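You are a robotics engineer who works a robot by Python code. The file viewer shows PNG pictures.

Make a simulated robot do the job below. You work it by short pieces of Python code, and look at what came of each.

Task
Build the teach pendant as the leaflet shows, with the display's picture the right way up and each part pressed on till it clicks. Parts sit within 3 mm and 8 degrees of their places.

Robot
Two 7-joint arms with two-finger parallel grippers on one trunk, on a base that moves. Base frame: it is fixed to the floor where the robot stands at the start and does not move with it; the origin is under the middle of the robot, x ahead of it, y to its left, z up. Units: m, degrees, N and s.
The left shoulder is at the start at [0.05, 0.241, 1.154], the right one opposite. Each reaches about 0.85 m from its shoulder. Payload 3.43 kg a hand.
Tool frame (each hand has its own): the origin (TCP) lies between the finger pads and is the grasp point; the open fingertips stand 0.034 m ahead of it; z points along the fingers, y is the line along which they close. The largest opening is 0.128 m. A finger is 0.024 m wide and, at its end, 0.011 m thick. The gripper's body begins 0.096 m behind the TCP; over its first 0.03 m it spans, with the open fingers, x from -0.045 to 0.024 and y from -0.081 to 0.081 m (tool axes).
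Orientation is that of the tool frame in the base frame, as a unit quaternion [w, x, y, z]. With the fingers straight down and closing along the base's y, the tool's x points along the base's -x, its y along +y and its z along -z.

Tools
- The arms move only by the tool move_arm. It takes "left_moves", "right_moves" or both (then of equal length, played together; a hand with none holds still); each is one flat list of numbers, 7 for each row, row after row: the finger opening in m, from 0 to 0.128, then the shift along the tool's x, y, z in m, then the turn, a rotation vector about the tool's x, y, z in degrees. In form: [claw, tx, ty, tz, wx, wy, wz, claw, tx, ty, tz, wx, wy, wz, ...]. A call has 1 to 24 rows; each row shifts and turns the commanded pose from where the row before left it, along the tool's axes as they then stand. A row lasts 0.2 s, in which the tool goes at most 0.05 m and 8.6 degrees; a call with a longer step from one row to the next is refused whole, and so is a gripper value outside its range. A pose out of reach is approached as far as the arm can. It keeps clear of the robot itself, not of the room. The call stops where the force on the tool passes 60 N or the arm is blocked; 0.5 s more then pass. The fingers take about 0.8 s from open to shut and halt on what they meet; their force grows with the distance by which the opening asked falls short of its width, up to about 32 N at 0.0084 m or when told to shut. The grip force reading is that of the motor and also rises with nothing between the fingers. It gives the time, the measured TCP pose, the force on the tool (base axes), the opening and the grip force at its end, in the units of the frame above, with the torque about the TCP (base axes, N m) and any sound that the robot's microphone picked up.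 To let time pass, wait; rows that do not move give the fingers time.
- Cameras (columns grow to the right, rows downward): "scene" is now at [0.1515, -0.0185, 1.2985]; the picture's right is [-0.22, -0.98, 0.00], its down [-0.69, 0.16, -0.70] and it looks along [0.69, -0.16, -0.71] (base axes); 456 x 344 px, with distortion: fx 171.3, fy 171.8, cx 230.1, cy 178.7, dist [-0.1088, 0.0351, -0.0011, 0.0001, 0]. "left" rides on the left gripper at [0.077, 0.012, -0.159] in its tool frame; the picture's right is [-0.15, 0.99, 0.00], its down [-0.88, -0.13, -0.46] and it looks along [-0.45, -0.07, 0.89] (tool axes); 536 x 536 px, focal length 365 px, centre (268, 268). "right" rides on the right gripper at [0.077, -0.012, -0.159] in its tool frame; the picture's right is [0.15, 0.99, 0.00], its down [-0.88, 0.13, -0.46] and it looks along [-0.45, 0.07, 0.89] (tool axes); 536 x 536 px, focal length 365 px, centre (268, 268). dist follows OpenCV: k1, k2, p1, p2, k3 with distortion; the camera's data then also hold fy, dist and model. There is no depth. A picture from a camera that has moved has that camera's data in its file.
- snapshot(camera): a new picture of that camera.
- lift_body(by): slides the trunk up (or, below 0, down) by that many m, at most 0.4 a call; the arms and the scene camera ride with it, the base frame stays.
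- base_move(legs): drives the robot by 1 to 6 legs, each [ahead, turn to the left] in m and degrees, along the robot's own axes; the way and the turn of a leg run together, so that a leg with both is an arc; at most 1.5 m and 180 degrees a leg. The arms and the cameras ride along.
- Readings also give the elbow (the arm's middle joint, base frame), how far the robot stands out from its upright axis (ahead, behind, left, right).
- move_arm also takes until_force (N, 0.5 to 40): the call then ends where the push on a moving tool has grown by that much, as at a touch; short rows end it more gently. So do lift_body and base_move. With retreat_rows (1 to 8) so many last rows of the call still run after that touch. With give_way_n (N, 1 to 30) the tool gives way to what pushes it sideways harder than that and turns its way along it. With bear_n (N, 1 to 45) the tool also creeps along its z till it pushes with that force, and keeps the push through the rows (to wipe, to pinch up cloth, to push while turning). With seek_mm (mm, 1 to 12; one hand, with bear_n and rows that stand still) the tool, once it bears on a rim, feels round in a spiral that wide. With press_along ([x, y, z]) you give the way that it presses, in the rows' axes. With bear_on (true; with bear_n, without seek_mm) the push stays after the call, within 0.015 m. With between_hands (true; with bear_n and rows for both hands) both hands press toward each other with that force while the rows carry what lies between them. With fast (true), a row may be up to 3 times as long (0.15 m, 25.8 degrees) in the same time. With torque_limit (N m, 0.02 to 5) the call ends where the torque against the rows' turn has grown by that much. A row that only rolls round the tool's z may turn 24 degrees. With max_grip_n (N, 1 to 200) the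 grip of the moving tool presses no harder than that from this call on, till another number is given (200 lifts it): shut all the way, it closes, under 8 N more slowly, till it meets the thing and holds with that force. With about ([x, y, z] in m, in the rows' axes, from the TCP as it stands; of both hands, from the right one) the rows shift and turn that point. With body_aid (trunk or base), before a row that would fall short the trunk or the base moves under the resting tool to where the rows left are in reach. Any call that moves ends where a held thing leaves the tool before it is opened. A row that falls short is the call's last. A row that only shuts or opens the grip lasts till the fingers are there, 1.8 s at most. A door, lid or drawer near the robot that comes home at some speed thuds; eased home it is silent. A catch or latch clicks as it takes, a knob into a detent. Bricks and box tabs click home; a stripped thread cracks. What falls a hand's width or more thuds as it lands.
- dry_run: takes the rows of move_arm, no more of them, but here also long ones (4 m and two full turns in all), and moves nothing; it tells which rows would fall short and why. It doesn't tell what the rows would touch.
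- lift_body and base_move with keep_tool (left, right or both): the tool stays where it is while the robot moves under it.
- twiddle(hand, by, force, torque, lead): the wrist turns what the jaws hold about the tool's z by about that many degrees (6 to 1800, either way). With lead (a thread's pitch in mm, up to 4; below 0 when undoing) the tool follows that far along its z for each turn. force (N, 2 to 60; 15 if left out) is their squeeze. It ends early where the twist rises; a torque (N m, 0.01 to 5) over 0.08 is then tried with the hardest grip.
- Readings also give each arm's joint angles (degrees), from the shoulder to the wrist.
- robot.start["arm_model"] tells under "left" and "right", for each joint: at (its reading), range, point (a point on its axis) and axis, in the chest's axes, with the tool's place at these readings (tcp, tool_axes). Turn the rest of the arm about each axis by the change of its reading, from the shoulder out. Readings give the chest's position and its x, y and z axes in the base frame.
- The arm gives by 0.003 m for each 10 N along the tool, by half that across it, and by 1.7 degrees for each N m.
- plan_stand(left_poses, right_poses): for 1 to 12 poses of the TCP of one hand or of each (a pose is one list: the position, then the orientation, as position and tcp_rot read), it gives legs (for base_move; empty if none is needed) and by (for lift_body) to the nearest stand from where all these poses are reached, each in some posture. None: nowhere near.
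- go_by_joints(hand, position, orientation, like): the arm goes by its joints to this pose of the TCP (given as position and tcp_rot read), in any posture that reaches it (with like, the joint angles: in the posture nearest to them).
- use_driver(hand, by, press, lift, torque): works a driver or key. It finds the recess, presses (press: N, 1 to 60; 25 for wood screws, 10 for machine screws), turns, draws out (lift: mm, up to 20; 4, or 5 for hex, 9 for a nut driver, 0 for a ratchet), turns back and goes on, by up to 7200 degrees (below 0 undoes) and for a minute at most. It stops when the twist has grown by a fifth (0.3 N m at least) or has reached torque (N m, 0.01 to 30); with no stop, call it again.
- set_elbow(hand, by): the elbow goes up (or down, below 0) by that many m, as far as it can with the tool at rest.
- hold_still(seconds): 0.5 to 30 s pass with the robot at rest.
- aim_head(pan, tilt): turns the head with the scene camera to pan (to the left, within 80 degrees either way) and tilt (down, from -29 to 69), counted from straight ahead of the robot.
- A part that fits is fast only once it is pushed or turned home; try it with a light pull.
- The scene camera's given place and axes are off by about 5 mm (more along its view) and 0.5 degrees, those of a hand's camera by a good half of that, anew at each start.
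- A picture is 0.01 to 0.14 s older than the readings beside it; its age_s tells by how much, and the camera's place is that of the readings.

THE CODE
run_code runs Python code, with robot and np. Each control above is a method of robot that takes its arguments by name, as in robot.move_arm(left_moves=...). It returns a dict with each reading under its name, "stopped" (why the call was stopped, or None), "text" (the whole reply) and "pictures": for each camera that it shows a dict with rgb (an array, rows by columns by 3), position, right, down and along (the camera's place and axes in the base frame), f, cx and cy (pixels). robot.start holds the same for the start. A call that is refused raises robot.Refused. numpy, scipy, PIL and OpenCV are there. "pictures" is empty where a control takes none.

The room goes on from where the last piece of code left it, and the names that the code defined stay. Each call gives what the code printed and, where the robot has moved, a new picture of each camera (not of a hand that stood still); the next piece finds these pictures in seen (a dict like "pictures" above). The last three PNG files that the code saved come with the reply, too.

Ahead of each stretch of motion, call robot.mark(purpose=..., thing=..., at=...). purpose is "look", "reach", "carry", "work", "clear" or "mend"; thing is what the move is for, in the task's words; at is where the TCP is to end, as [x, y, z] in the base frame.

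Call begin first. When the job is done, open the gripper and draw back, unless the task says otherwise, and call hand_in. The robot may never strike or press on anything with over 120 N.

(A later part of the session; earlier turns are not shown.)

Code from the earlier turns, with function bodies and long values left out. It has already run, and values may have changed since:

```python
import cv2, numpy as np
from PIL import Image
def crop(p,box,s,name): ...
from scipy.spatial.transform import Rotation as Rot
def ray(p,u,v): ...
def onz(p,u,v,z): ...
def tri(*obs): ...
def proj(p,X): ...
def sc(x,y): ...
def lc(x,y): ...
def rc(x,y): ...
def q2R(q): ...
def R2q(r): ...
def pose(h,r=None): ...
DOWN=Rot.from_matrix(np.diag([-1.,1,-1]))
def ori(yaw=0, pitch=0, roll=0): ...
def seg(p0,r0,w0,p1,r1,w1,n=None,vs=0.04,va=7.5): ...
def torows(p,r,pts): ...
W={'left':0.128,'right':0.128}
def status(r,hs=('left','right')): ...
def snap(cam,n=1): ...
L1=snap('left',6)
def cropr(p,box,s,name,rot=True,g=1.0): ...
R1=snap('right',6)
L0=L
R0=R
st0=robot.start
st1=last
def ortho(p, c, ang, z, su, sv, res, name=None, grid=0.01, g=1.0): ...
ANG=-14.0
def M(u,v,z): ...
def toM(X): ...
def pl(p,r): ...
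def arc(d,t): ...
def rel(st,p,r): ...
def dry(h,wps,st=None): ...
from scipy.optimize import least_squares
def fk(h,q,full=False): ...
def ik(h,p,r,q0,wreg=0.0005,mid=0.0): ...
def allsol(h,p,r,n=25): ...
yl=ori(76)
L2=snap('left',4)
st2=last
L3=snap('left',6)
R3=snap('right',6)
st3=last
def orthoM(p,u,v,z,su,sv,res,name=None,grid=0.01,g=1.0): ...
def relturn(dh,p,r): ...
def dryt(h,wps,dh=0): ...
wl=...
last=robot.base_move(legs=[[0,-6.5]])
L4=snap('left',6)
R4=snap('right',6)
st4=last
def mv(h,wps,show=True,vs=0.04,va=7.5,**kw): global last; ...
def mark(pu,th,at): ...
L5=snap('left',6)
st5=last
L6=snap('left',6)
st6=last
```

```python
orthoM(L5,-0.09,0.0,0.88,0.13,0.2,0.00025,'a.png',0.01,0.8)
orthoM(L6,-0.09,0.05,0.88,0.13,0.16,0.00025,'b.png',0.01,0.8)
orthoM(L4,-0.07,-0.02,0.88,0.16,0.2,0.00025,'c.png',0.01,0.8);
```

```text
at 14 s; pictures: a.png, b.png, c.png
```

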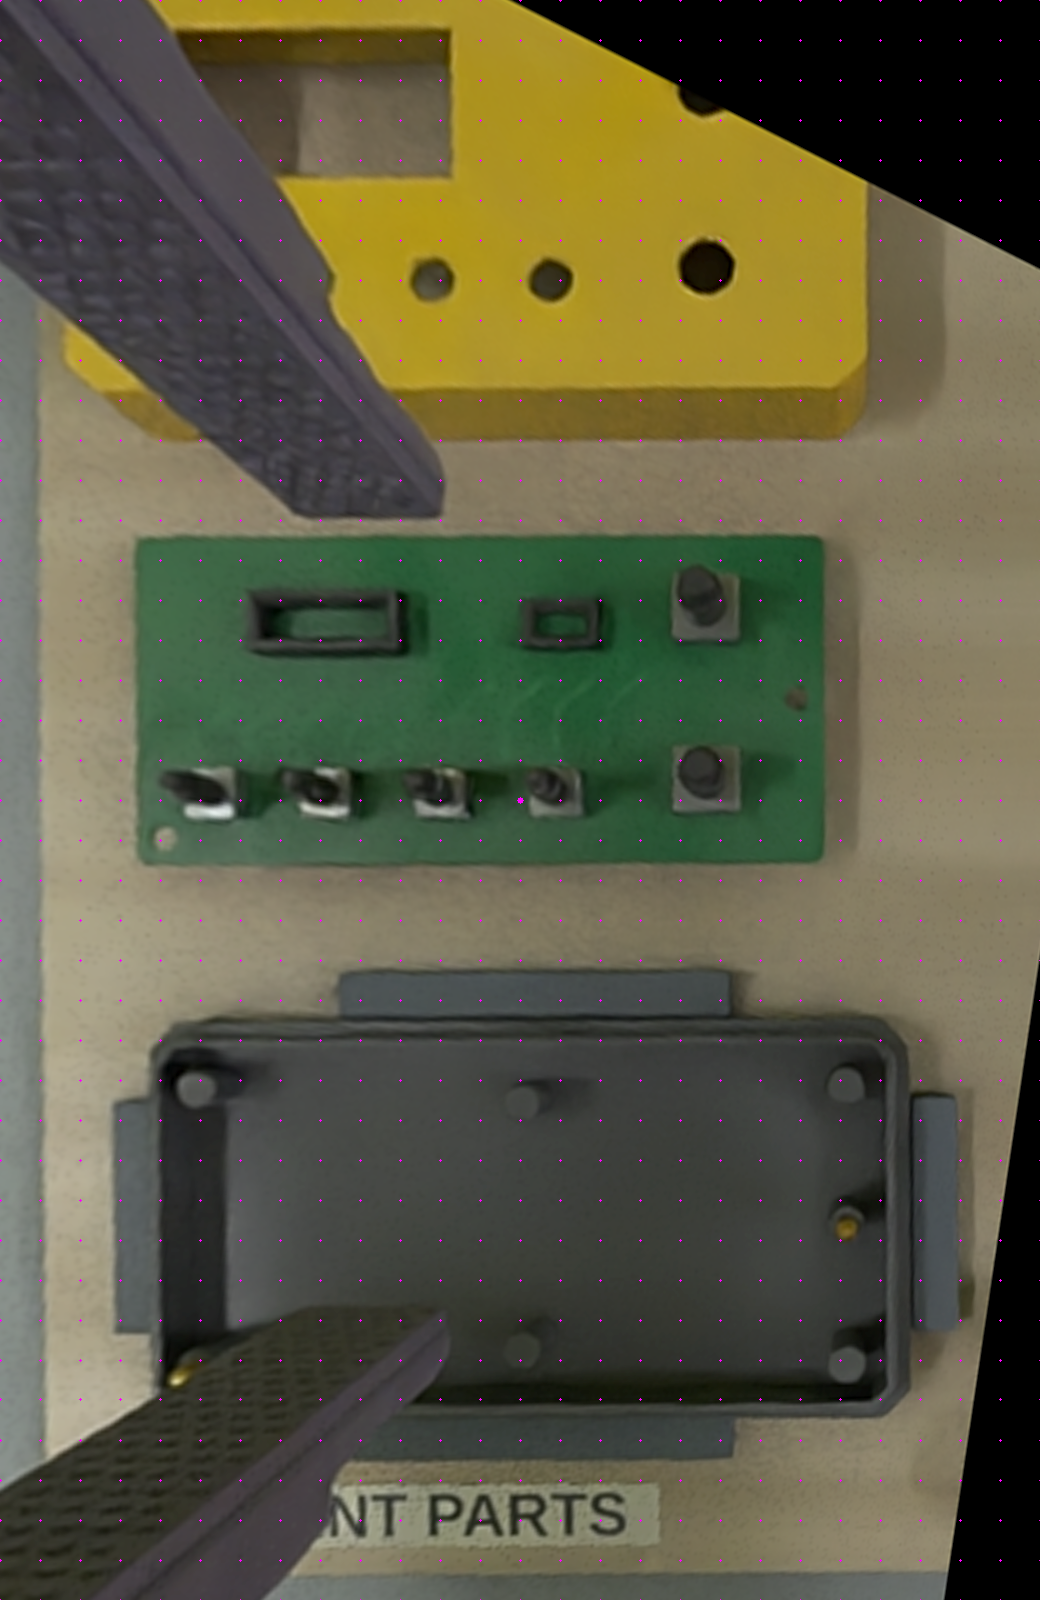

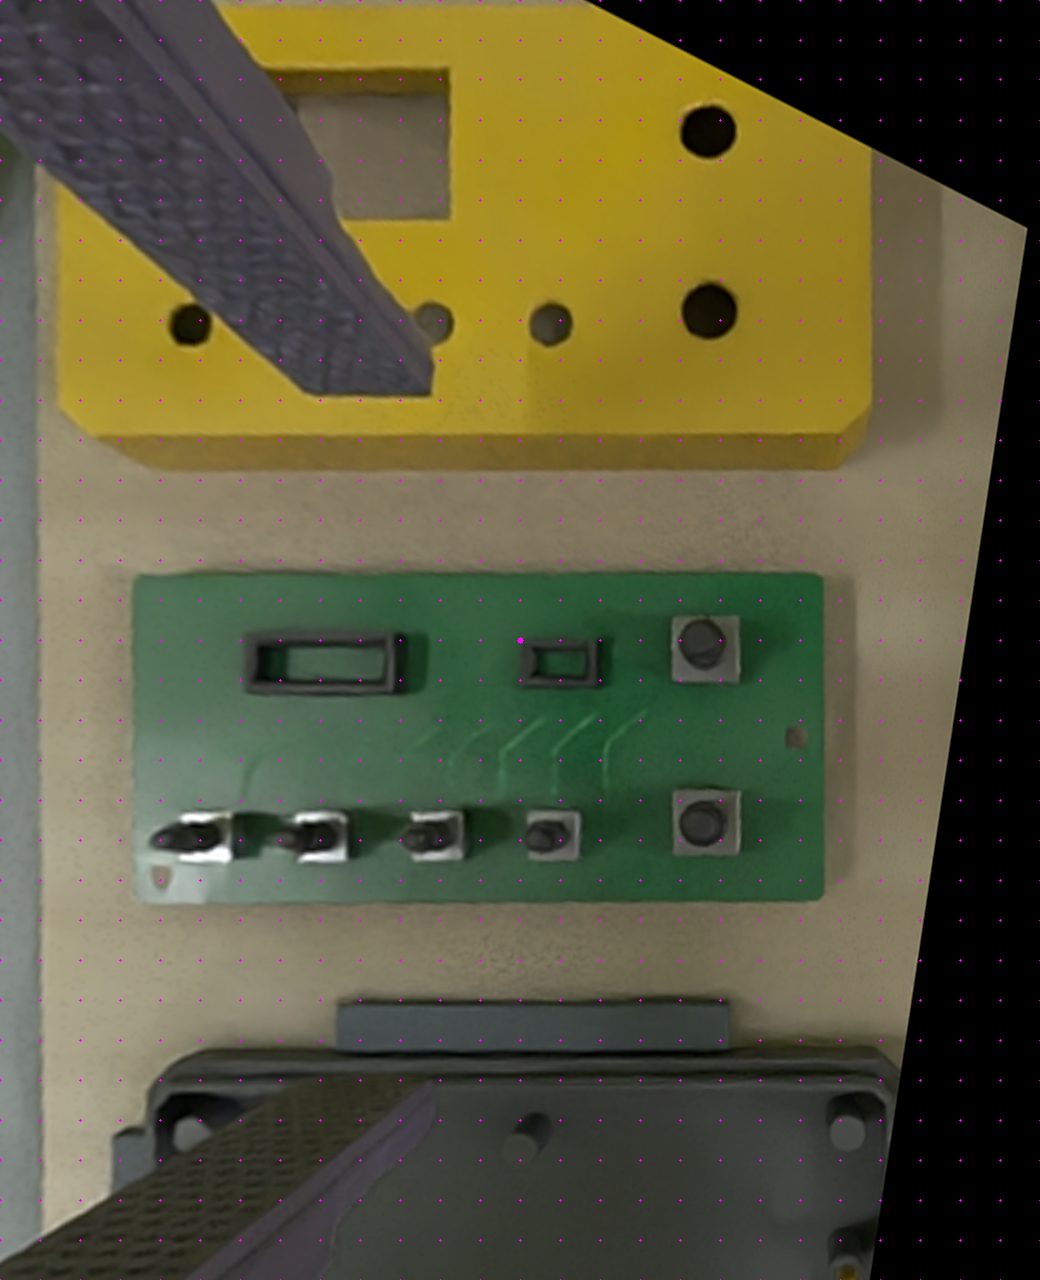

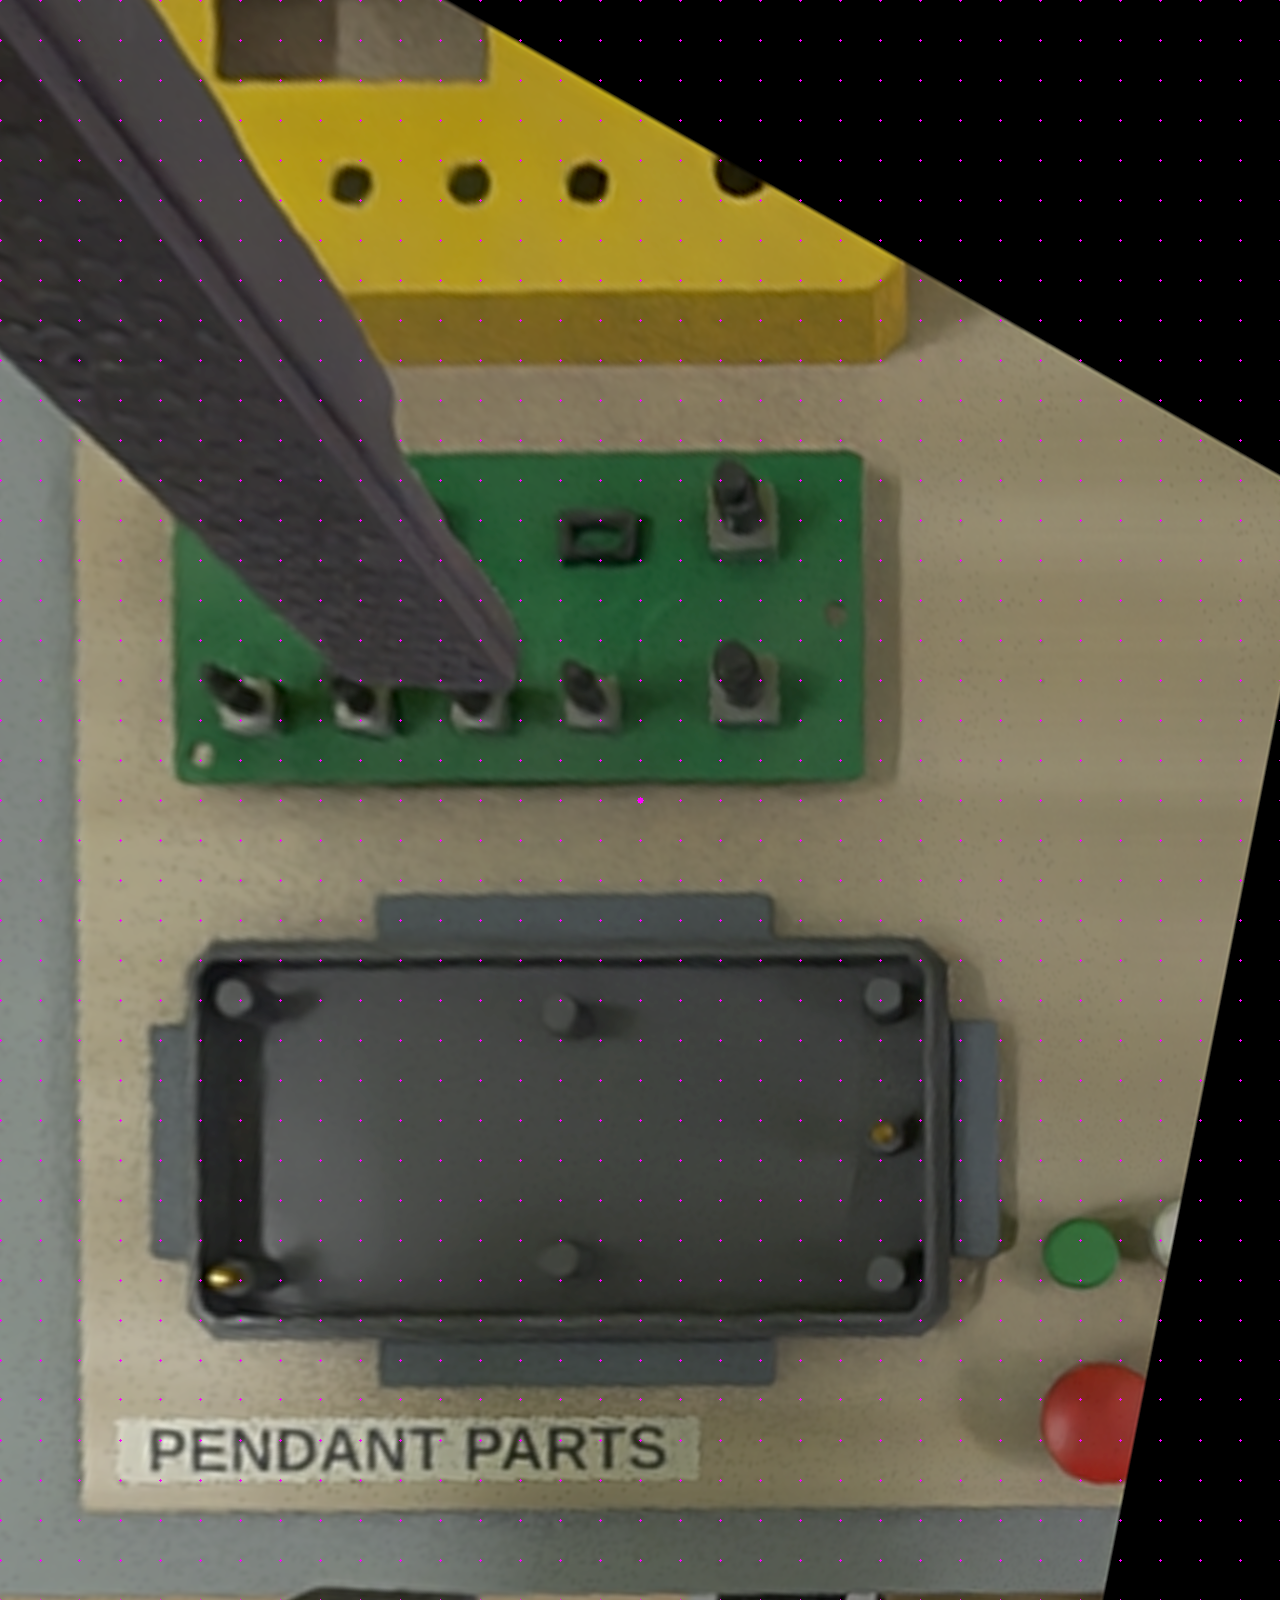

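```python
import copy
def opix(p,u0,v0,su,sv,res,x,y,z0=0.88):
    return proj(p,M(u0-su+(x+.5)*res,v0+sv-(y+.5)*res,z0))[0]
VIEWS={'L0':('left',L0),'L2':('left',L2),'L3':('left',L3),'L4':('left',L4),'L5':('left',L5),'L6':('left',L6),'R1':('right',R1),'R3':('right',R3),'R4':('right',R4)}
FE={}
def addf(n,view,px,z,half=0.006): FE[n]=dict(ref=view,px=np.array(px),X=onz(VIEWS[view][1],*px,z),half=half)
for n,(x,y,z) in dict(postBL=(234,997,.884),postBM=(561,1013,.884),postBR=(883,996,.884),postFM=(559,1259,.884),postFR=(886,1274,.884),pinR=(882,1133,.89),pinL=(219,1277,.89),
   fbL=(377,896,.868),fbR=(773,894,.868),ffL=(380,1386,.868),ffR=(775,1385,.868),frT=(997,1019,.868),frB=(998,1256,.868),flT=(151,1024,.868),flB=(153,1258,.868),
   lP=(165,1450,.862),lN=(248,1450,.862),lT=(425,1448,.862),lA=(520,1448,.862),lR=(570,1447,.862),lS=(648,1447,.862),matFL=(82,1509,.862),
   pcbBR=(863,451,.878),pcbFR=(863,779,.878),pcbFL=(176,779,.878),holeR=(836,613,.878),holeL=(201,754,.878),sockS=(598,535,.885),
   ch2=(352,185,.897),ch3=(469,184,.897),ch4=(587,184,.897),winFR=(488,83,.897),green=(1080,1253,.878)).items():
    addf(n,'L4',opix(L4,-0.07,-0.02,.16,.2,.00025,x,y),z,0.008 if n[0]=='l' or n[:2]=='ch' else 0.012 if n in('sockS','green') else 0.004 if n[:3]=='pin' else 0.006)
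for n,(x,y,z) in dict(pcbBL=(136,536,.878),sockB=(323,617,.885),chK=(706,266,.897),winBR=(451,29,.897)).items():
    addf(n,'L5',opix(L5,-0.09,0,.13,.2,.00025,x,y),z,0.02 if n=='sockB' else 0.009)
for n,(x,y,z) in dict(blue=(941,875,.878),orange=(712,875,.878),white=(597,875,.878),red=(534,989,.884),purple=(752,457,.878),dispT=(716,272,.895),dispA=(799,235,.895),matFR=(1037,1047,.862),knob=(749,127,.88)).items():
    addf(n,'R3',opix(R3,0.05,0,.22,.22,.0004,x,y),z,0.02 if n in('red','knob') else 0.012 if n[:4]!='disp' else 0.007)
CAL={'left':np.zeros(6),'right':np.zeros(6)}
def corr(p,h,c=None,e=None):
    c=CAL[h] if c is None else c
    A=np.array([p['right'],p['down'],p['along']]).T
    u_,_,v_=np.linalg.svd(A);A=u_@v_
    q=dict(p);pos=np.array(p['position'])+A@c[:3];A=A@Rot.from_rotvec(c[3:]).as_matrix()
    if e is not None: pos=pos+e[:3];A=Rot.from_rotvec(e[3:]).as_matrix()@A
    q['position']=pos;q['right'],q['down'],q['along']=A.T
    return q
ERR={}
def cv(n): return corr(VIEWS[n][1],VIEWS[n][0],None,ERR.get(n))
def patch(p,X,half,res=0.0002): return ortho(p,X,ANG,X[2],half,half,res,None,0)
def match(search=0.004,thr=0.8):
    obs=[]
    for n,f in FE.items():
        pr=cv(f['ref']);X=onz(pr,*f['px'],f['X'][2]);T=patch(pr,X,f['half']).astype(np.float32)
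        obs.append((n,f['ref'],f['px'],1.0))
        for vn in VIEWS:
            if vn==f['ref']: continue
            p=cv(vn);px=proj(p,f['X'])[0]
            if not(6<px[0]<530 and 6<px[1]<350): continue
            I=patch(p,f['X'],f['half']+search).astype(np.float32)
            c=cv2.matchTemplate(I,T,cv2.TM_CCOEFF_NORMED);j,i=np.unravel_index(c.argmax(),c.shape)
            if c.max()<thr or i in(0,c.shape[1]-1) or j in (0,c.shape[0]-1): continue
            du=(i-(c.shape[1]-1)/2)*0.0002;dv=-(j-(c.shape[0]-1)/2)*0.0002
            obs.append((n,vn,proj(p,f['X']+M(du,dv,0)-M(0,0,0))[0],c.max()))
    return obs
def ba(obs,sp=0.0004,sa=0.0008,spx=0.35):
    names=[n for n in FE if sum(o[0]==n for o in obs)>=2];vs=list(VIEWS)
    ob=[o for o in obs if o[0] in names];idx={n:i for i,n in enumerate(names)}
    byv={v:([idx[o[0]] for o in ob if o[1]==v],np.array([o[2] for o in ob if o[1]==v])) for v in vs}
    def un(x): return {'left':x[:6],'right':x[6:12]},x[12:12+6*len(vs)].reshape(-1,6),x[12+6*len(vs):].reshape(-1,3)
    def f(x):
        c,e,X=un(x);r=[]
        for k,v in enumerate(vs):
            ii,px=byv[v]
            if len(ii): r.append(((proj(corr(VIEWS[v][1],VIEWS[v][0],c[VIEWS[v][0]],e[k]),X[ii])-px)/spx).ravel())
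        r=np.concatenate(r);r=np.sign(r)*np.sqrt(2*(np.sqrt(1+r*r)-1))
        return np.r_[r,x[:3]/.002,x[3:6]/.004,x[6:9]/.002,x[9:12]/.004,(e[:,:3]/sp).ravel(),(e[:,3:]/sa).ravel()]
    x0=np.r_[CAL['left'],CAL['right'],np.concatenate([ERR.get(v,np.zeros(6)) for v in vs]),np.concatenate([FE[n]['X'] for n in names])]
    s=least_squares(f,x0,x_scale=0.001,max_nfev=40);c,e,X=un(s.x)
    sd=np.sqrt(np.diag(np.linalg.pinv(s.jac.T@s.jac)))
    CAL.update(c)
    for k,v in enumerate(vs): ERR[v]=e[k]
    for n in names: FE[n]['X']=X[idx[n]];FE[n]['sd']=sd[12+6*len(vs):].reshape(-1,3)[idx[n]]
    return sd[:12]
def rep(obs):
    for h in CAL: print(h,CAL[h][:3]*1000,np.degrees(CAL[h][3:]))
    for v in VIEWS: print(v,(ERR[v][:3]*1000).round(2),np.degrees(ERR[v][3:]).round(3))
    for n,f in FE.items():
        print(n,(toM(f['X'])*1000).round(1),' '.join('%s:%.1f'%(o[1],np.linalg.norm(proj(cv(o[1]),f['X'])[0]-o[2])) for o in obs if o[0]==n))
for it in range(3):
    obs=match(0.006 if it==0 else 0.003);sd=ba(obs)
print(sd*1000);rep(obs)
```

```text
[0.7369 1.0793 1.4509 2.2022 1.7046 1.5971 1.3488 1.4471 1.4889 2.4716 2.2619 1.9914]
left [ 1.1145 -0.4396  0.571 ] [0.1983 0.0077 0.0436]
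right [ 0.782  -0.1954 -0.8822] [-0.0822 -0.0521 -0.1845]
L0 [ 0.05  0.05 -0.1 ] [ 0.014 -0.005  0.017]
L2 [-0.19 -0.15  0.44] [-0.008  0.002  0.008]
L3 [ 0.28 -0.3  -0.11] [-0.025 -0.031 -0.054]
L4 [ 0.09  0.12 -0.18] [ 0.008  0.002 -0.024]
L5 [0.37 0.19 0.1 ] [ 0.013 -0.019  0.001]
L6 [-0.5   0.04 -0.18] [-0.002  0.033  0.05 ]
R1 [-0.06  0.42 -0.06] [0.028 0.009 0.054]
R3 [ 0.   -0.3   0.14] [-0.02  -0.01  -0.048]
R4 [-0.05 -0.09 -0.05] [-0.014  0.005 -0.001]
postBL [-165.9  -72.4  887.6] L4:0.3 L0:0.1 L2:0.1 L3:0.2 L5:0.2 L6:0.2
postBM [-86.2 -76.1 887. ] L4:0.2 L3:0.1 R3:0.2
postBR [ -7.8 -72.2 887.3] L4:0.0 L3:0.0
postFM [ -86.8 -136.3  887.3] L4:0.1 L3:0.3 L5:0.3
postFR [  -7.4 -139.9  887.2] L4:0.3 L0:0.0 L3:0.3 L5:0.3 R4:0.3
pinR [  -7.9 -105.9  892.4] L4:0.1 L3:0.1
pinL [-166.4 -140.5  893.8] L4:0.4 L0:0.6 L5:0.3
fbL [-137.   -43.7  873. ] L4:0.3 L0:0.4 L2:0.2 L3:0.1 L5:0.1 L6:1.2 R3:0.5
fbR [-36.3 -42.8 870.3] L4:0.6 L0:0.8 L3:3.0 L5:1.0 L6:1.0 R1:0.2 R3:0.5 R4:0.4
ffL [-137.  -168.8  871.1] L4:0.3 L0:0.6 L2:0.6 L3:0.2 L6:0.2
ffR [ -36.6 -168.9  869.2] L4:0.1 L0:1.0 L2:1.9 L3:1.6 L5:1.1 R3:1.3
frT [ 20.7 -74.5 868.6] L4:0.1 L3:0.6 L5:0.6 R1:1.6 R3:0.4 R4:0.1
frB [  20.7 -135.7  870. ] L4:0.2 L5:0.1
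flT [-194.2  -76.2  872.7] L4:0.4 L0:0.2 L2:0.1 L3:0.2 L5:0.1 L6:0.3
flB [-194.6 -136.6  871.3] L4:0.7 L0:1.3 L2:1.0 L3:0.0 L5:0.3 R1:0.6
lP [-194.5 -185.4  867.2] L4:0.2 L0:0.1 L2:0.1 L3:0.0 R1:0.1
lN [-173.  -185.5  867.4] L4:0.1 L0:0.3 L2:0.1 L3:0.2 R1:0.1
lT [-127.3 -185.1  867.3] L4:0.1 L0:0.2 L2:0.2 L3:0.2 L5:0.3 R1:0.1
lA [-102.7 -185.   867.3] L4:0.2 L0:0.2 L2:0.1 L3:0.1 L5:0.2 R1:0.2
lR [ -89.8 -184.9  867.5] L4:0.1 L0:0.2 L2:0.2 L3:0.2 L5:0.1 R1:0.2
lS [ -69.7 -184.9  867.4] L4:0.2 L0:0.0 L2:0.2 L3:0.3 L5:0.2 R1:0.2
matFL [-216.3 -200.9  866.5] L4:0.0 L0:0.3 L2:0.2 L3:0.2
pcbBR [-12.9  64.4 880.7] L4:0.1 L3:0.3 L5:0.3 L6:0.1
pcbFR [-13.1 -15.8 876.4] L4:0.4 L3:0.2 L5:0.6 L6:1.5 R1:0.7 R4:0.4
pcbFL [-185.1  -16.2  878. ] L4:0.1 L0:0.5 L5:0.2
holeR [-21.   27.5 878. ] L4:2.3
holeL [-177.4  -10.7  880.6] L4:0.0 L5:0.0
sockS [-78.2  42.5 883. ] L4:0.1 L3:0.3 L5:0.1 L6:0.5 R4:0.3
ch2 [-134.3  120.1  897. ] L4:2.5
ch3 [-105.7  119.5  894.9] L4:0.0 L5:0.0
ch4 [-77.4 118.6 896. ] L4:0.1 L5:0.2 L6:0.1
winFR [-101.1  143.4  895. ] L4:0.0 L5:0.2 L6:0.1
green [  40.4 -133.4  878. ] L4:2.3
pcbBL [-184.6   64.4  879.9] L5:0.2 L3:0.1 L6:0.2 R3:0.5
sockB [-136.4   42.8  884. ] L5:0.4 L3:0.4 L6:0.1 R3:0.9
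chK [-40.6 122.  896.1] L5:0.3 L6:0.2
winBR [-101.9  180.6  892.5] L5:0.0 L6:0.0
blue [ 206.4 -129.4  876.1] R3:0.2 R1:0.2 R4:0.1
orange [ 114.1 -129.7  876.5] R3:0.2 R1:0.2 R4:0.2
white [  68.9 -130.   879.3] R3:0.1 L0:0.1 R1:0.3 R4:0.1
red [  45.2 -176.2  881.4] R3:0.2 R1:0.5 R4:0.1
purple [131.7  36.6 881.8] R3:0.1 R1:0.0 R4:0.1
dispT [121.9 102.1 894.6] R3:0.1 R4:0.1
dispA [153.9 117.2 893.7] R3:0.1 R4:0.1
matFR [ 244.  -198.1  864.7] R3:0.1 R1:0.1 R4:0.2
knob [129.8 169.  880. ] R3:0.6
at 14 s; pictures: none, as the robot has not moved
```

```python
def toolpose(p,h):
    # tool pose from the (uncorrected) camera data, more digits than the quaternion
    A=np.array([p['right'],p['down'],p['along']]).T;u_,_,v_=np.linalg.svd(A);A=u_@v_
    Rt=A@MOUNT[h][1].T; return np.array(p['position'])-Rt@MOUNT[h][0],Rt
MOUNT={}
for h,lst in {'left':[(L0,st0),(L1,st1),(L2,st2),(L3,st3),(L4,st4),(L5,st5),(L6,st6)],'right':[(R0,st0),(R3,st3),(R4,st4)]}.items():
    ts=[];rs=[]
    for p,s in lst:
        t,r=pose(h,s);A=np.array([p['right'],p['down'],p['along']]).T
        ts.append(r.inv().apply(p['position']-t));rs.append(r.inv()*Rot.from_matrix(A))
    m=Rot.concatenate(rs).mean();print(h,np.mean(ts,0),np.std(ts,0),m.as_matrix().T,[round(np.degrees((m.inv()*x).magnitude()),2) for x in rs])
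    MOUNT[h]=(np.mean(ts,0),m.as_matrix())
def toolcam(h,rgb=None):
    t,A=MOUNT[h];return corr(dict(position=t,right=A[:,0],down=A[:,1],along=A[:,2],f=365.3,cx=268.,cy=268.,rgb=rgb),h)
def overlay(p,polys,box,s,name,g=0.7,rot=False):
    a=(255*(p['rgb']/255.)**g).astype(np.uint8)
    im=np.array(Image.fromarray(a).crop(box).resize(((box[2]-box[0])*s,(box[3]-box[1])*s),Image.BICUBIC))
    for P_ in polys:
        q=(proj(p,np.array(P_))+0.5-np.array(box[:2]))*s-0.5
        if len(q)==1: cv2.drawMarker(im,tuple(int(round(t)) for t in q[0]),(255,0,255),cv2.MARKER_CROSS,9,1)
        else: cv2.polylines(im,[np.round(q*16).astype(np.int32)],len(q)>2,(255,0,255),1,cv2.LINE_AA,4)
    if name: Image.fromarray(im).save(name)
    return im
def fingers(w): return [[(-.012,s*w/2,.034),(.012,s*w/2,.034),(.012,s*(w/2+.011),.034),(-.012,s*(w/2+.011),.034)] for s in(1,-1)]+[[(x,s*w/2,.034),(x,s*w/2,0)] for s in (1,-1) for x in (-.012,.012)]
tc=toolcam('left',L4['rgb']);tc2=toolcam('left',L2['rgb'])
Image.fromarray(np.hstack([overlay(tc2,fingers(.128),(100,210,190,310),7,None),overlay(tc2,fingers(.128),(360,180,450,280),7,None)])).save('a.png')
ims=[orthoM(cv(v),-0.087,-0.106,0.8873,0.11,0.065,0.0002,None,0.01,0.6) for v in('L3','L5')]
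Image.fromarray(np.vstack(ims)).save('b.png')
ims=[orthoM(cv(v),-0.087,-0.106,0.8873,0.11,0.065,0.0002,None,0.01,0.6) for v in('L2','L6')]
Image.fromarray(np.vstack(ims)).save('c.png')
```

```text
left [ 0.0779  0.0117 -0.1583] [0.0009 0.0005 0.0005] [[-0.1461  0.9893  0.0005]
 [-0.8807 -0.1298 -0.4556]
 [-0.4506 -0.067   0.8902]] [np.float64(0.05), np.float64(0.17), np.float64(0.14), np.float64(0.23), np.float64(0.17), np.float64(0.07), np.float64(0.12)]
right [ 0.0775 -0.0114 -0.1577] [0.0007 0.0002 0.0003] [[ 0.1468  0.9892 -0.0018]
 [-0.8807  0.1299 -0.4556]
 [-0.4504  0.0684  0.8902]] [np.float64(0.19), np.float64(0.25), np.float64(0.1)]
at 14 s; pictures: a.png, b.png, c.png
```

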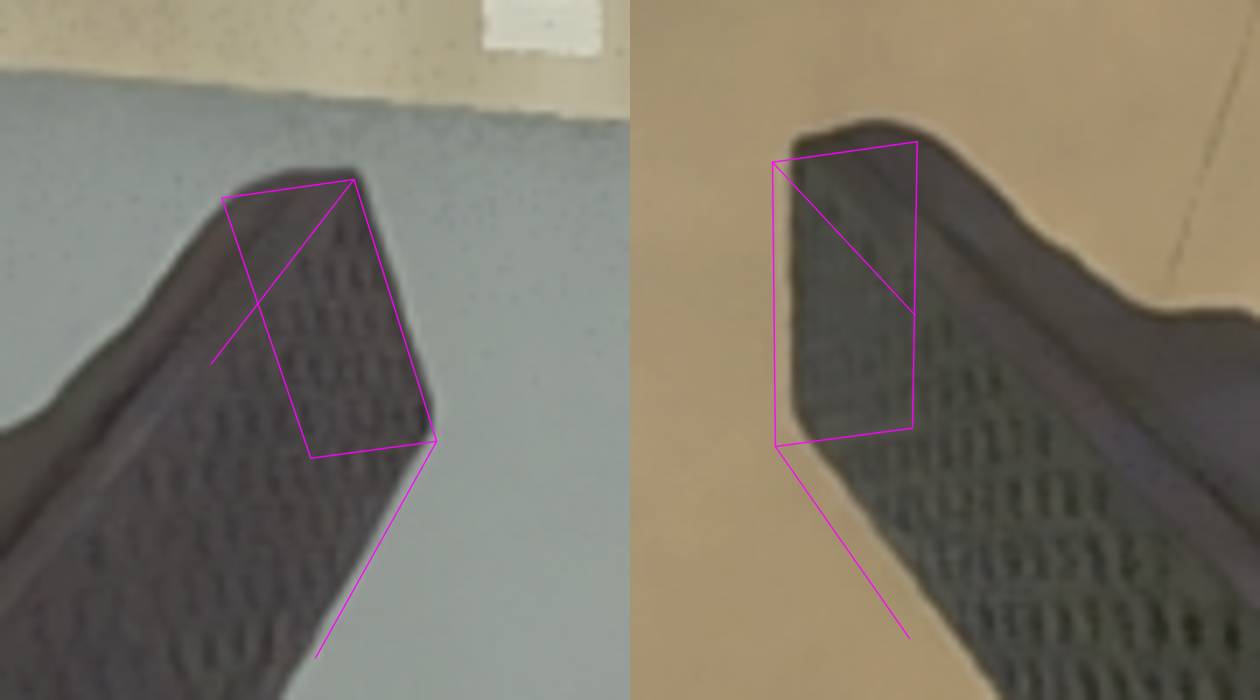

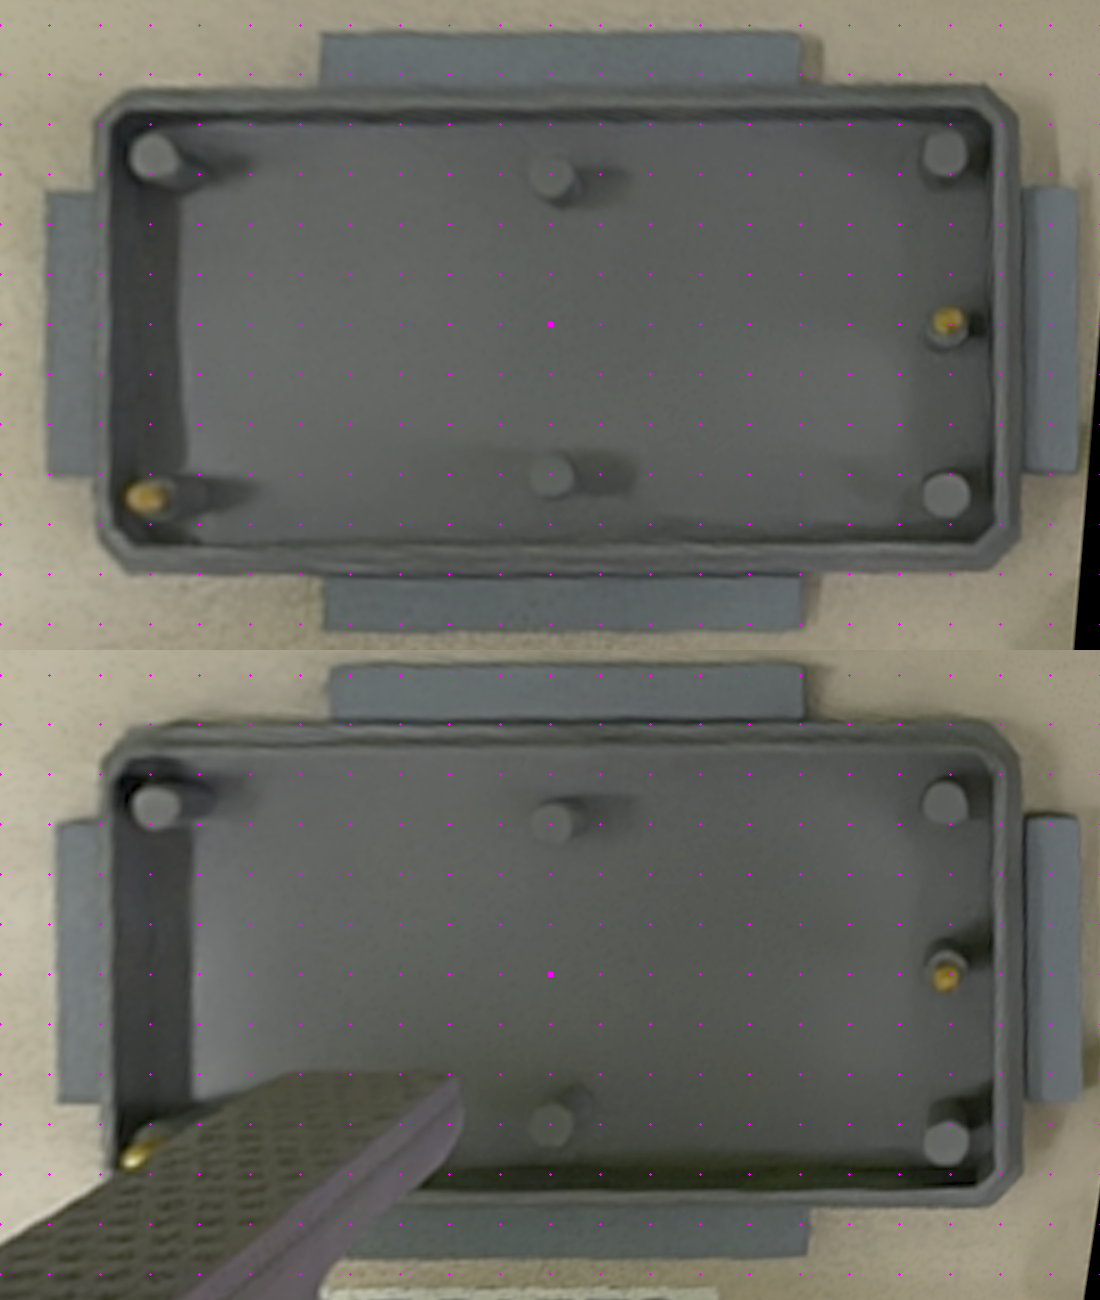

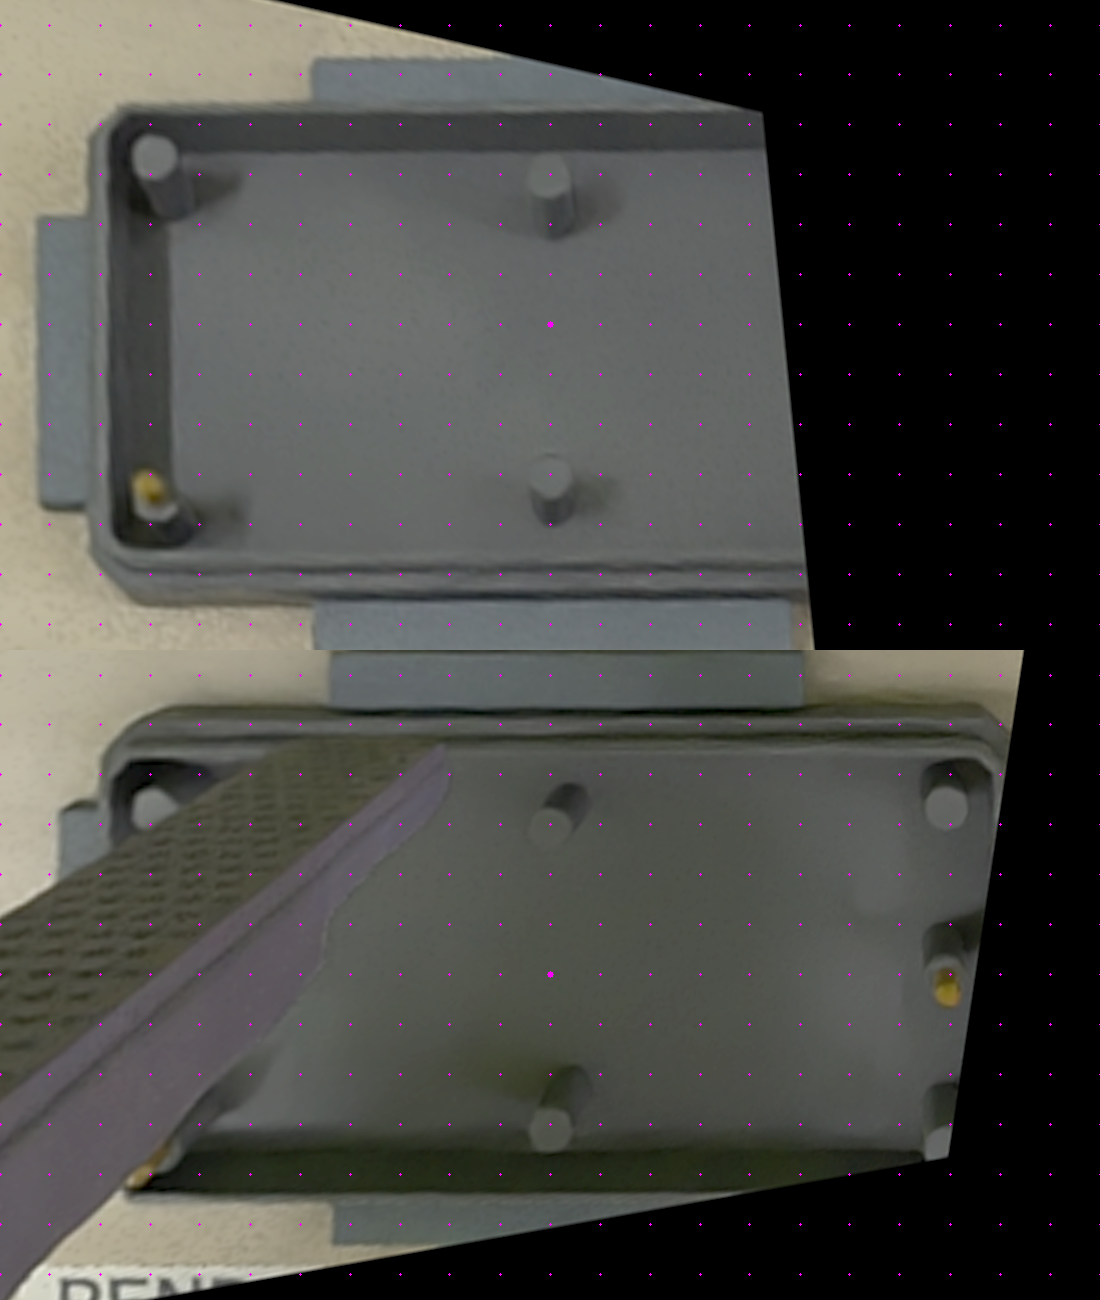

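```python
STS={'L0':st0,'L2':st2,'L3':st3,'L4':st4,'L5':st5,'L6':st6,'R1':st1,'R3':st3,'R4':st4}
good=[n for n in FE if n[0]=='l' or n[:4] in('post','matF','disp') or n in('ch3','ch4','chK','winFR','pcbBR','pcbBL','blue','orange','purple')]
og=[o for o in obs if o[0] in good]
sv=(copy.deepcopy(FE),copy.deepcopy(CAL),copy.deepcopy(ERR),dict(VIEWS))
def rms(og):
    return np.sqrt(np.mean([np.sum((proj(cv(o[1]),FE[o[0]]['X'])[0]-o[2])**2) for o in og]))
for mode in('cam','tcp','both'):
    for v in VIEWS:
        h,p=sv[3][v];q=dict(p)
        if mode!='cam':
            t,r=pose(h,STS[v]);A=r.as_matrix()@MOUNT[h][1];pos=t+r.apply(MOUNT[h][0])
            if mode=='both':
                A=(A+np.array([p['right'],p['down'],p['along']]).T)/2;pos=(pos+p['position'])/2
            q['position']=pos;q['right'],q['down'],q['along']=A.T
        VIEWS[v]=(h,q);ERR[v]=np.zeros(6)
    ba(og,sp=2e-5,sa=4e-5,spx=0.25);print(mode,rms(og),[(h,(CAL[h][:3]*1000).round(2),np.degrees(CAL[h][3:]).round(2)) for h in CAL],toM(FE['lA']['X']),toM(FE['postFR']['X']),toM(FE['pcbBL']['X']))
FE,CAL,ERR,VIEWS=copy.deepcopy(sv[0]),copy.deepcopy(sv[1]),copy.deepcopy(sv[2]),dict(sv[3])
for v in VIEWS:
    h,p=VIEWS[v];t,r=pose(h,STS[v]);t2,r2=toolpose(p,h);a,b=fk(h,STS[v][h+'_joint angles'])
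    print(v,((t2-t)*1000).round(1),np.degrees(Rot.from_matrix(r2@r.as_matrix().T).as_rotvec()).round(2))
```

```text
cam 0.4776451305212144 [('left', array([ 1.94, -0.17, -0.12]), array([ 0.19, -0.13,  0.13])), ('right', array([-0.69, -0.46, -0.99]), array([-0.16,  0.17, -0.28]))] [-0.1026 -0.1853  0.8684] [-0.0073 -0.1404  0.8886] [-0.1856  0.0652  0.8787]
tcp 0.6905030186167362 [('left', array([ 2.27, -1.02, -4.51]), array([-0.2 , -0.41,  0.65])), ('right', array([ 0.71, -2.13,  0.39]), array([-0.15,  0.12,  0.29]))] [-0.1027 -0.185   0.8717] [-0.0063 -0.1409  0.8919] [-0.1809  0.0662  0.8852]
both 0.3790230161653589 [('left', array([ 2.36, -1.12, -2.  ]), array([-0.06, -0.32,  0.38])), ('right', array([ 0.23, -1.21, -0.16]), array([-0.11,  0.1 ,  0.03]))] [-0.1025 -0.1851  0.8695] [-0.0068 -0.1407  0.89  ] [-0.1826  0.0652  0.8828]
L0 [-0.8 -0.9 -0.3] [-0.03  0.   -0.04]
L2 [-0.3 -0.9 -0.9] [-0.11 -0.08 -0.03]
L3 [-0.4  1.4  0.7] [0.21 0.09 0.04]
L4 [ 0.2 -0.3  0.8] [-0.04 -0.06  0.16]
L5 [ 0.3  1.  -0.2] [ 0.05 -0.04  0.02]
L6 [-0.2  1.4  0.2] [-0.05 -0.05 -0.1 ]
R1 [-0.2 -0.3 -0.2] [-0.09  0.1  -0.16]
R3 [-0.5  0.3 -0.2] [ 0.05 -0.05  0.23]
R4 [ 0.8 -0.1  0.4] [ 0.06  0.02 -0.08]
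at 14 s; pictures: none, as the robot has not moved
```

```python
MOUNT['left']=(np.array([0.0775,0.0117,-0.1586]),MOUNT['left'][1]);MOUNT['right']=(np.array([0.0773,-0.0117,-0.1585]),MOUNT['right'][1])
def fuse(p,h,s):
    q=dict(p);t,r=pose(h,s);A=r.as_matrix()@MOUNT[h][1];pos=t+r.apply(MOUNT[h][0])
    A=0.4*A+0.6*np.array([p['right'],p['down'],p['along']]).T;u_,_,v_=np.linalg.svd(A);A=u_@v_
    q['position']=0.4*pos+0.6*np.array(p['position']);q['right'],q['down'],q['along']=A.T;return q
for v in VIEWS:
    h,p=sv[3][v];VIEWS[v]=(h,fuse(p,h,STS[v]));ERR[v]=np.zeros(6)
bad={'fbL','fbR','ffL','ffR','frT','frB','flT','flB','pcbFR','pcbFL','sockS','sockB','pinL'}
for it in range(2):
    obs=[o for o in match(0.004) if o[0] not in bad];sd=ba(obs,sp=0.00035,sa=0.001,spx=0.25)
print(sd*1000)
for h in CAL: print(h,CAL[h][:3]*1000,np.degrees(CAL[h][3:]))
for v in VIEWS: print(v,(ERR[v][:3]*1000).round(2),np.degrees(ERR[v][3:]).round(3))
for n in FE:
    if n not in bad: print(n,(toM(FE[n]['X'])*1000).round(1),sum(o[0]==n for o in obs))
orthoM(cv('L6'),-0.099,0.024,toM(FE['pcbBL']['X'])[2],0.1,0.05,0.00015,'a.png',0.01,0.8);
```

```text
[0.7566 1.1458 1.5057 2.4219 1.7511 1.651  1.3608 1.4469 1.5765 2.5325 2.3096 2.0438]
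left [ 1.1    -0.0333  0.464 ] [ 0.2305 -0.0641  0.1895]
right [-0.5853 -1.2571 -1.1274] [-0.1011  0.0482 -0.0383]
L0 [ 0.01  0.05 -0.23] [0.016 0.014 0.016]
L2 [-0.04 -0.28  0.13] [-0.041 -0.001 -0.005]
L3 [0.08 0.09 0.08] [ 0.026 -0.02  -0.044]
L4 [ 0.06 -0.03  0.08] [ 0.003 -0.015  0.022]
L5 [0.27 0.21 0.28] [ 0.026 -0.026 -0.029]
L6 [-0.3  -0.01 -0.35] [-0.017  0.041  0.028]
R1 [-0.03  0.18 -0.02] [0.029 0.017 0.01 ]
R3 [-0.15 -0.18  0.08] [-0.015  0.003  0.007]
R4 [ 0.1  -0.03 -0.05] [-0.018 -0.018 -0.014]
postBL [-166.1  -71.9  887.5] 6
postBM [-86.3 -75.9 886.9] 3
postBR [ -7.9 -72.1 887.3] 2
postFM [ -86.9 -136.1  888.2] 3
postFR [  -7.6 -140.   887.5] 5
pinR [  -8.  -106.   893.9] 2
lP [-194.7 -185.   867.8] 5
lN [-173.3 -185.2  867.9] 5
lT [-127.6 -184.8  867.8] 6
lA [-103.  -184.9  867.9] 6
lR [ -90.2 -184.7  867.8] 6
lS [ -70.  -184.8  867.9] 6
matFL [-216.6 -200.4  866.9] 4
pcbBR [-12.6  64.8 880.3] 4
holeR [-21.   27.5 878. ] 1
holeL [-177.5  -10.2  880.7] 2
ch2 [-134.3  120.1  897. ] 1
ch3 [-105.6  120.6  894. ] 2
ch4 [-77.1 119.5 895.3] 3
winFR [-100.8  144.3  894.5] 3
green [  40.4 -133.4  878. ] 1
pcbBL [-184.4   65.2  879.7] 4
chK [-40.2 123.1 894.9] 2
winBR [-101.   180.6  893.4] 2
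blue [ 207.3 -130.4  878.1] 3
orange [ 115.2 -130.5  878.5] 3
white [  69.  -130.2  879. ] 4
red [  46.5 -176.6  883.5] 3
purple [133.1  35.1 884. ] 3
dispT [125.1  97.8 900.4] 2
dispA [156.8 112.2 900.1] 2
matFR [ 244.7 -199.   867.6] 3
knob [129.8 169.  880. ] 1
at 14 s; pictures: a.png
```

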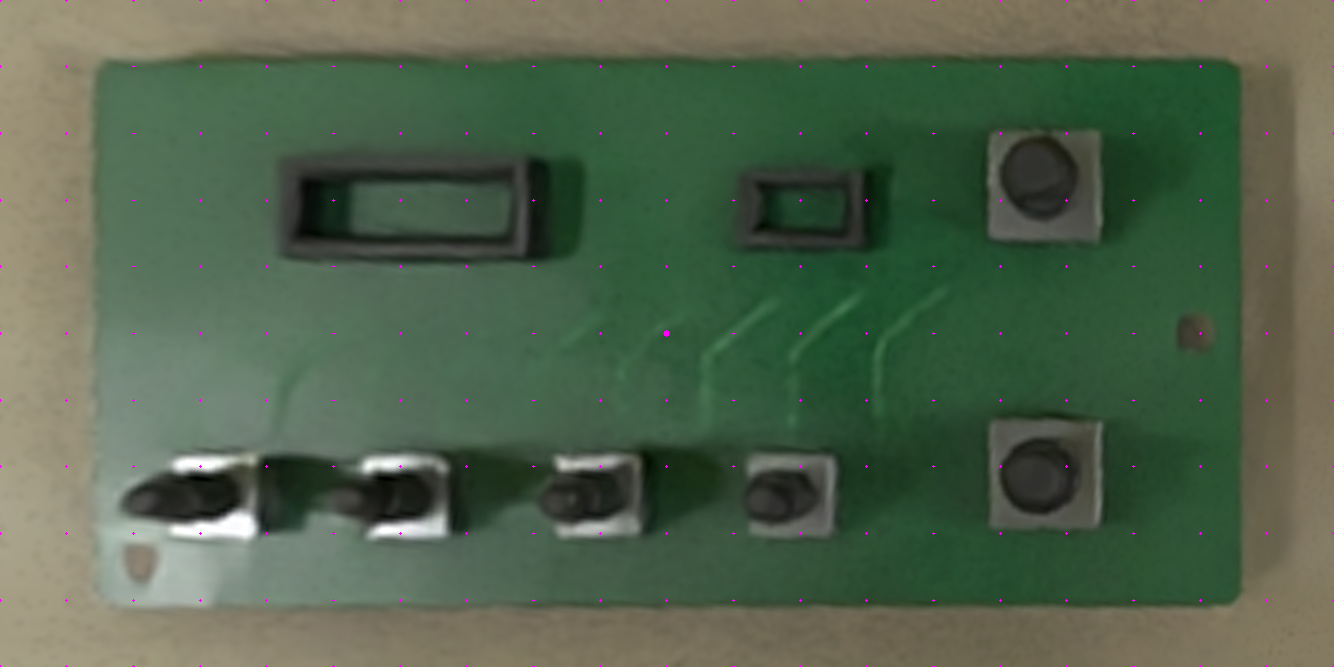

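```python
def look(h,name=None,n=5):
    p=fuse(snap(h,n),h,last)
    if name: VIEWS[name]=(h,p);ERR[name]=np.zeros(6);STS[name]=last
    c=corr(p,h);t,Rt=toolpose(p,h);c['tcp']=t;c['R']=Rt
    print('tcp est',(toM(t)*1000).round(1),(Rot.from_matrix(Rt)*DOWN.inv()).as_euler('ZYX',degrees=True).round(2))
    return c
mark('reach','circuit board',M(-0.098,0.0242,0.9085))
mv('left',[(M(-0.098,0.0242,0.94),yl,0.102,2),(M(-0.098,0.0242,0.9085),yl,0.10,3)])
c=look('left','L7')
orthoM(c,-0.099,0.024,0.880,0.11,0.075,0.00018,'a.png',0.01,0.8);
```

```text
t 15.5 stopped: None
left [ 0.6486 -0.0116  0.9094] ypr [76.51  0.07 -0.09] F [0.3, -0.3, 0.2] T [0.0, -0.04, -0.04] w 0.1001 g 0.0
  | left joints allow a turn about the tool's z of: [130.0, -200.0]
  | stops so far: 1
  M [-0.0975  0.0258  0.9094]
tcp est [-96.2  25.6 910.2] [76.48  0.1  -0.08]
at 16 s; pictures: scene, left, a.png
```

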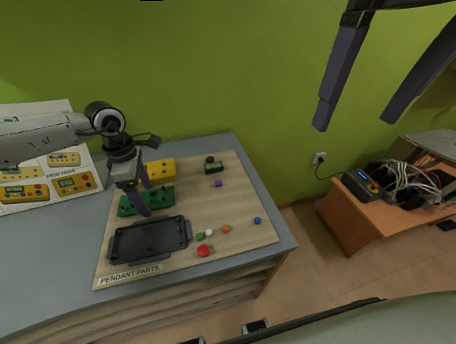

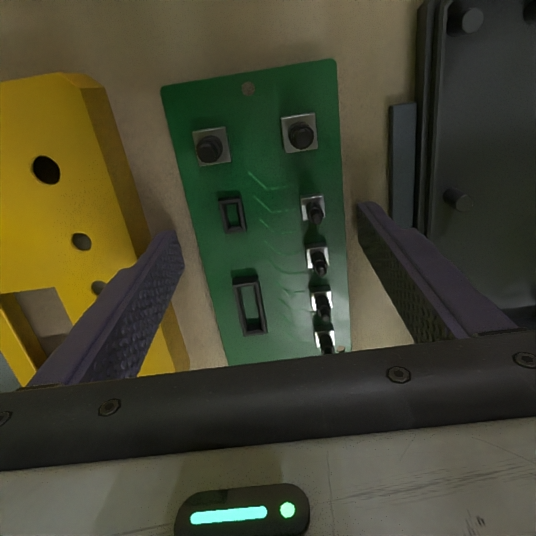

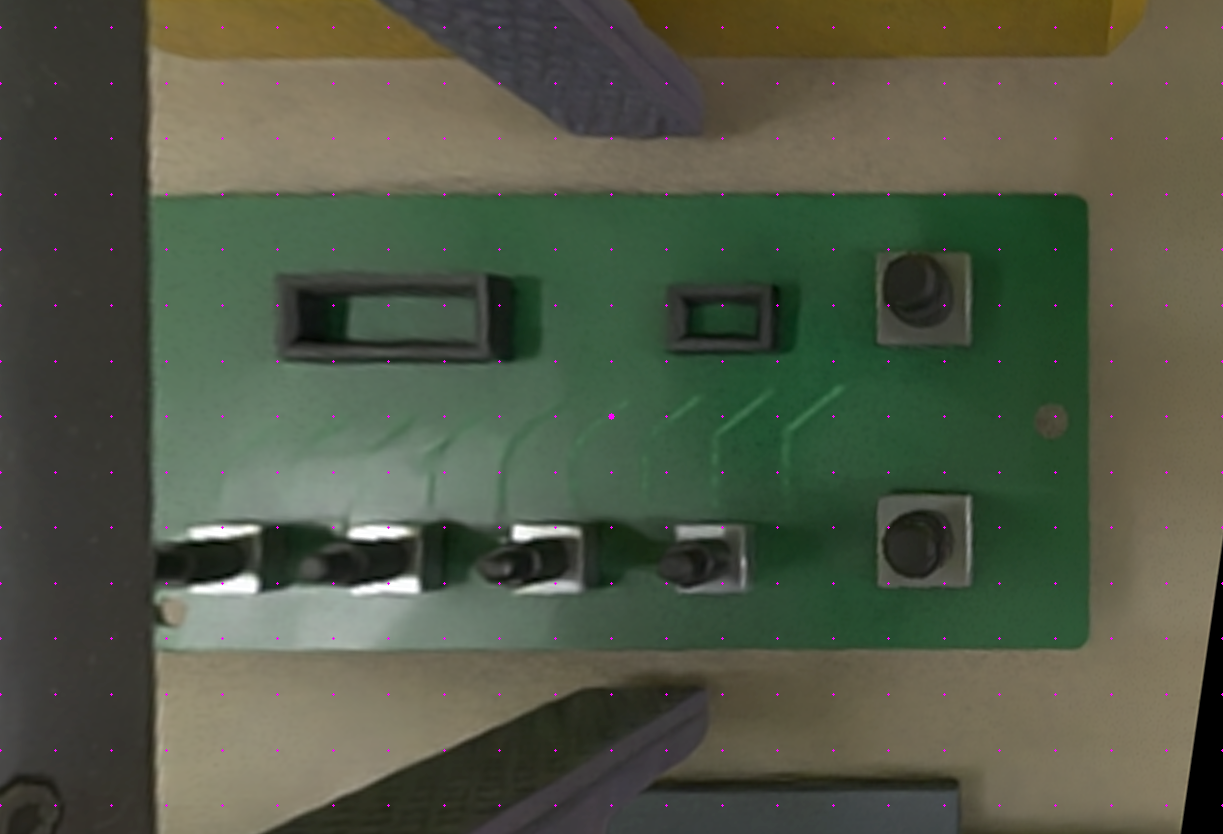

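```python
def dM(du=0,dv=0,dz=0): return M(du,dv,dz)-M(0,0,0)
def rel_t(h,du=0,dv=0,dz=0,dyaw=0):
    p,r=pose(h);return p+dM(du,dv,dz),Rot.from_euler('z',dyaw,degrees=True)*r
p,r=rel_t('left',-0.0005,-0.0013,-0.0015,-0.4)
mv('left',[(p,r,0.092,1),(p,r,0.07,1),(p,r,0.07,1)])
c=look('left')
orthoM(c,-0.099,0.024,0.880,0.11,0.075,0.00018,'a.png',0.01,0.8);
```

```text
t 16.4 stopped: None
left [ 0.6493 -0.0113  0.9086] ypr [75.94  0.23 -0.11] F [0.1, -0.1, 0.0] T [-0.02, 0.06, -0.01] w 0.0807 g 31.4
  | left joints allow a turn about the tool's z of: [130.0, -200.0]
  | stops so far: 1
  M [-0.098   0.0264  0.9086]
tcp est [-97.4  25.5 908.5] [75.94  0.17 -0.04]
at 16 s; pictures: scene, left, a.png
```

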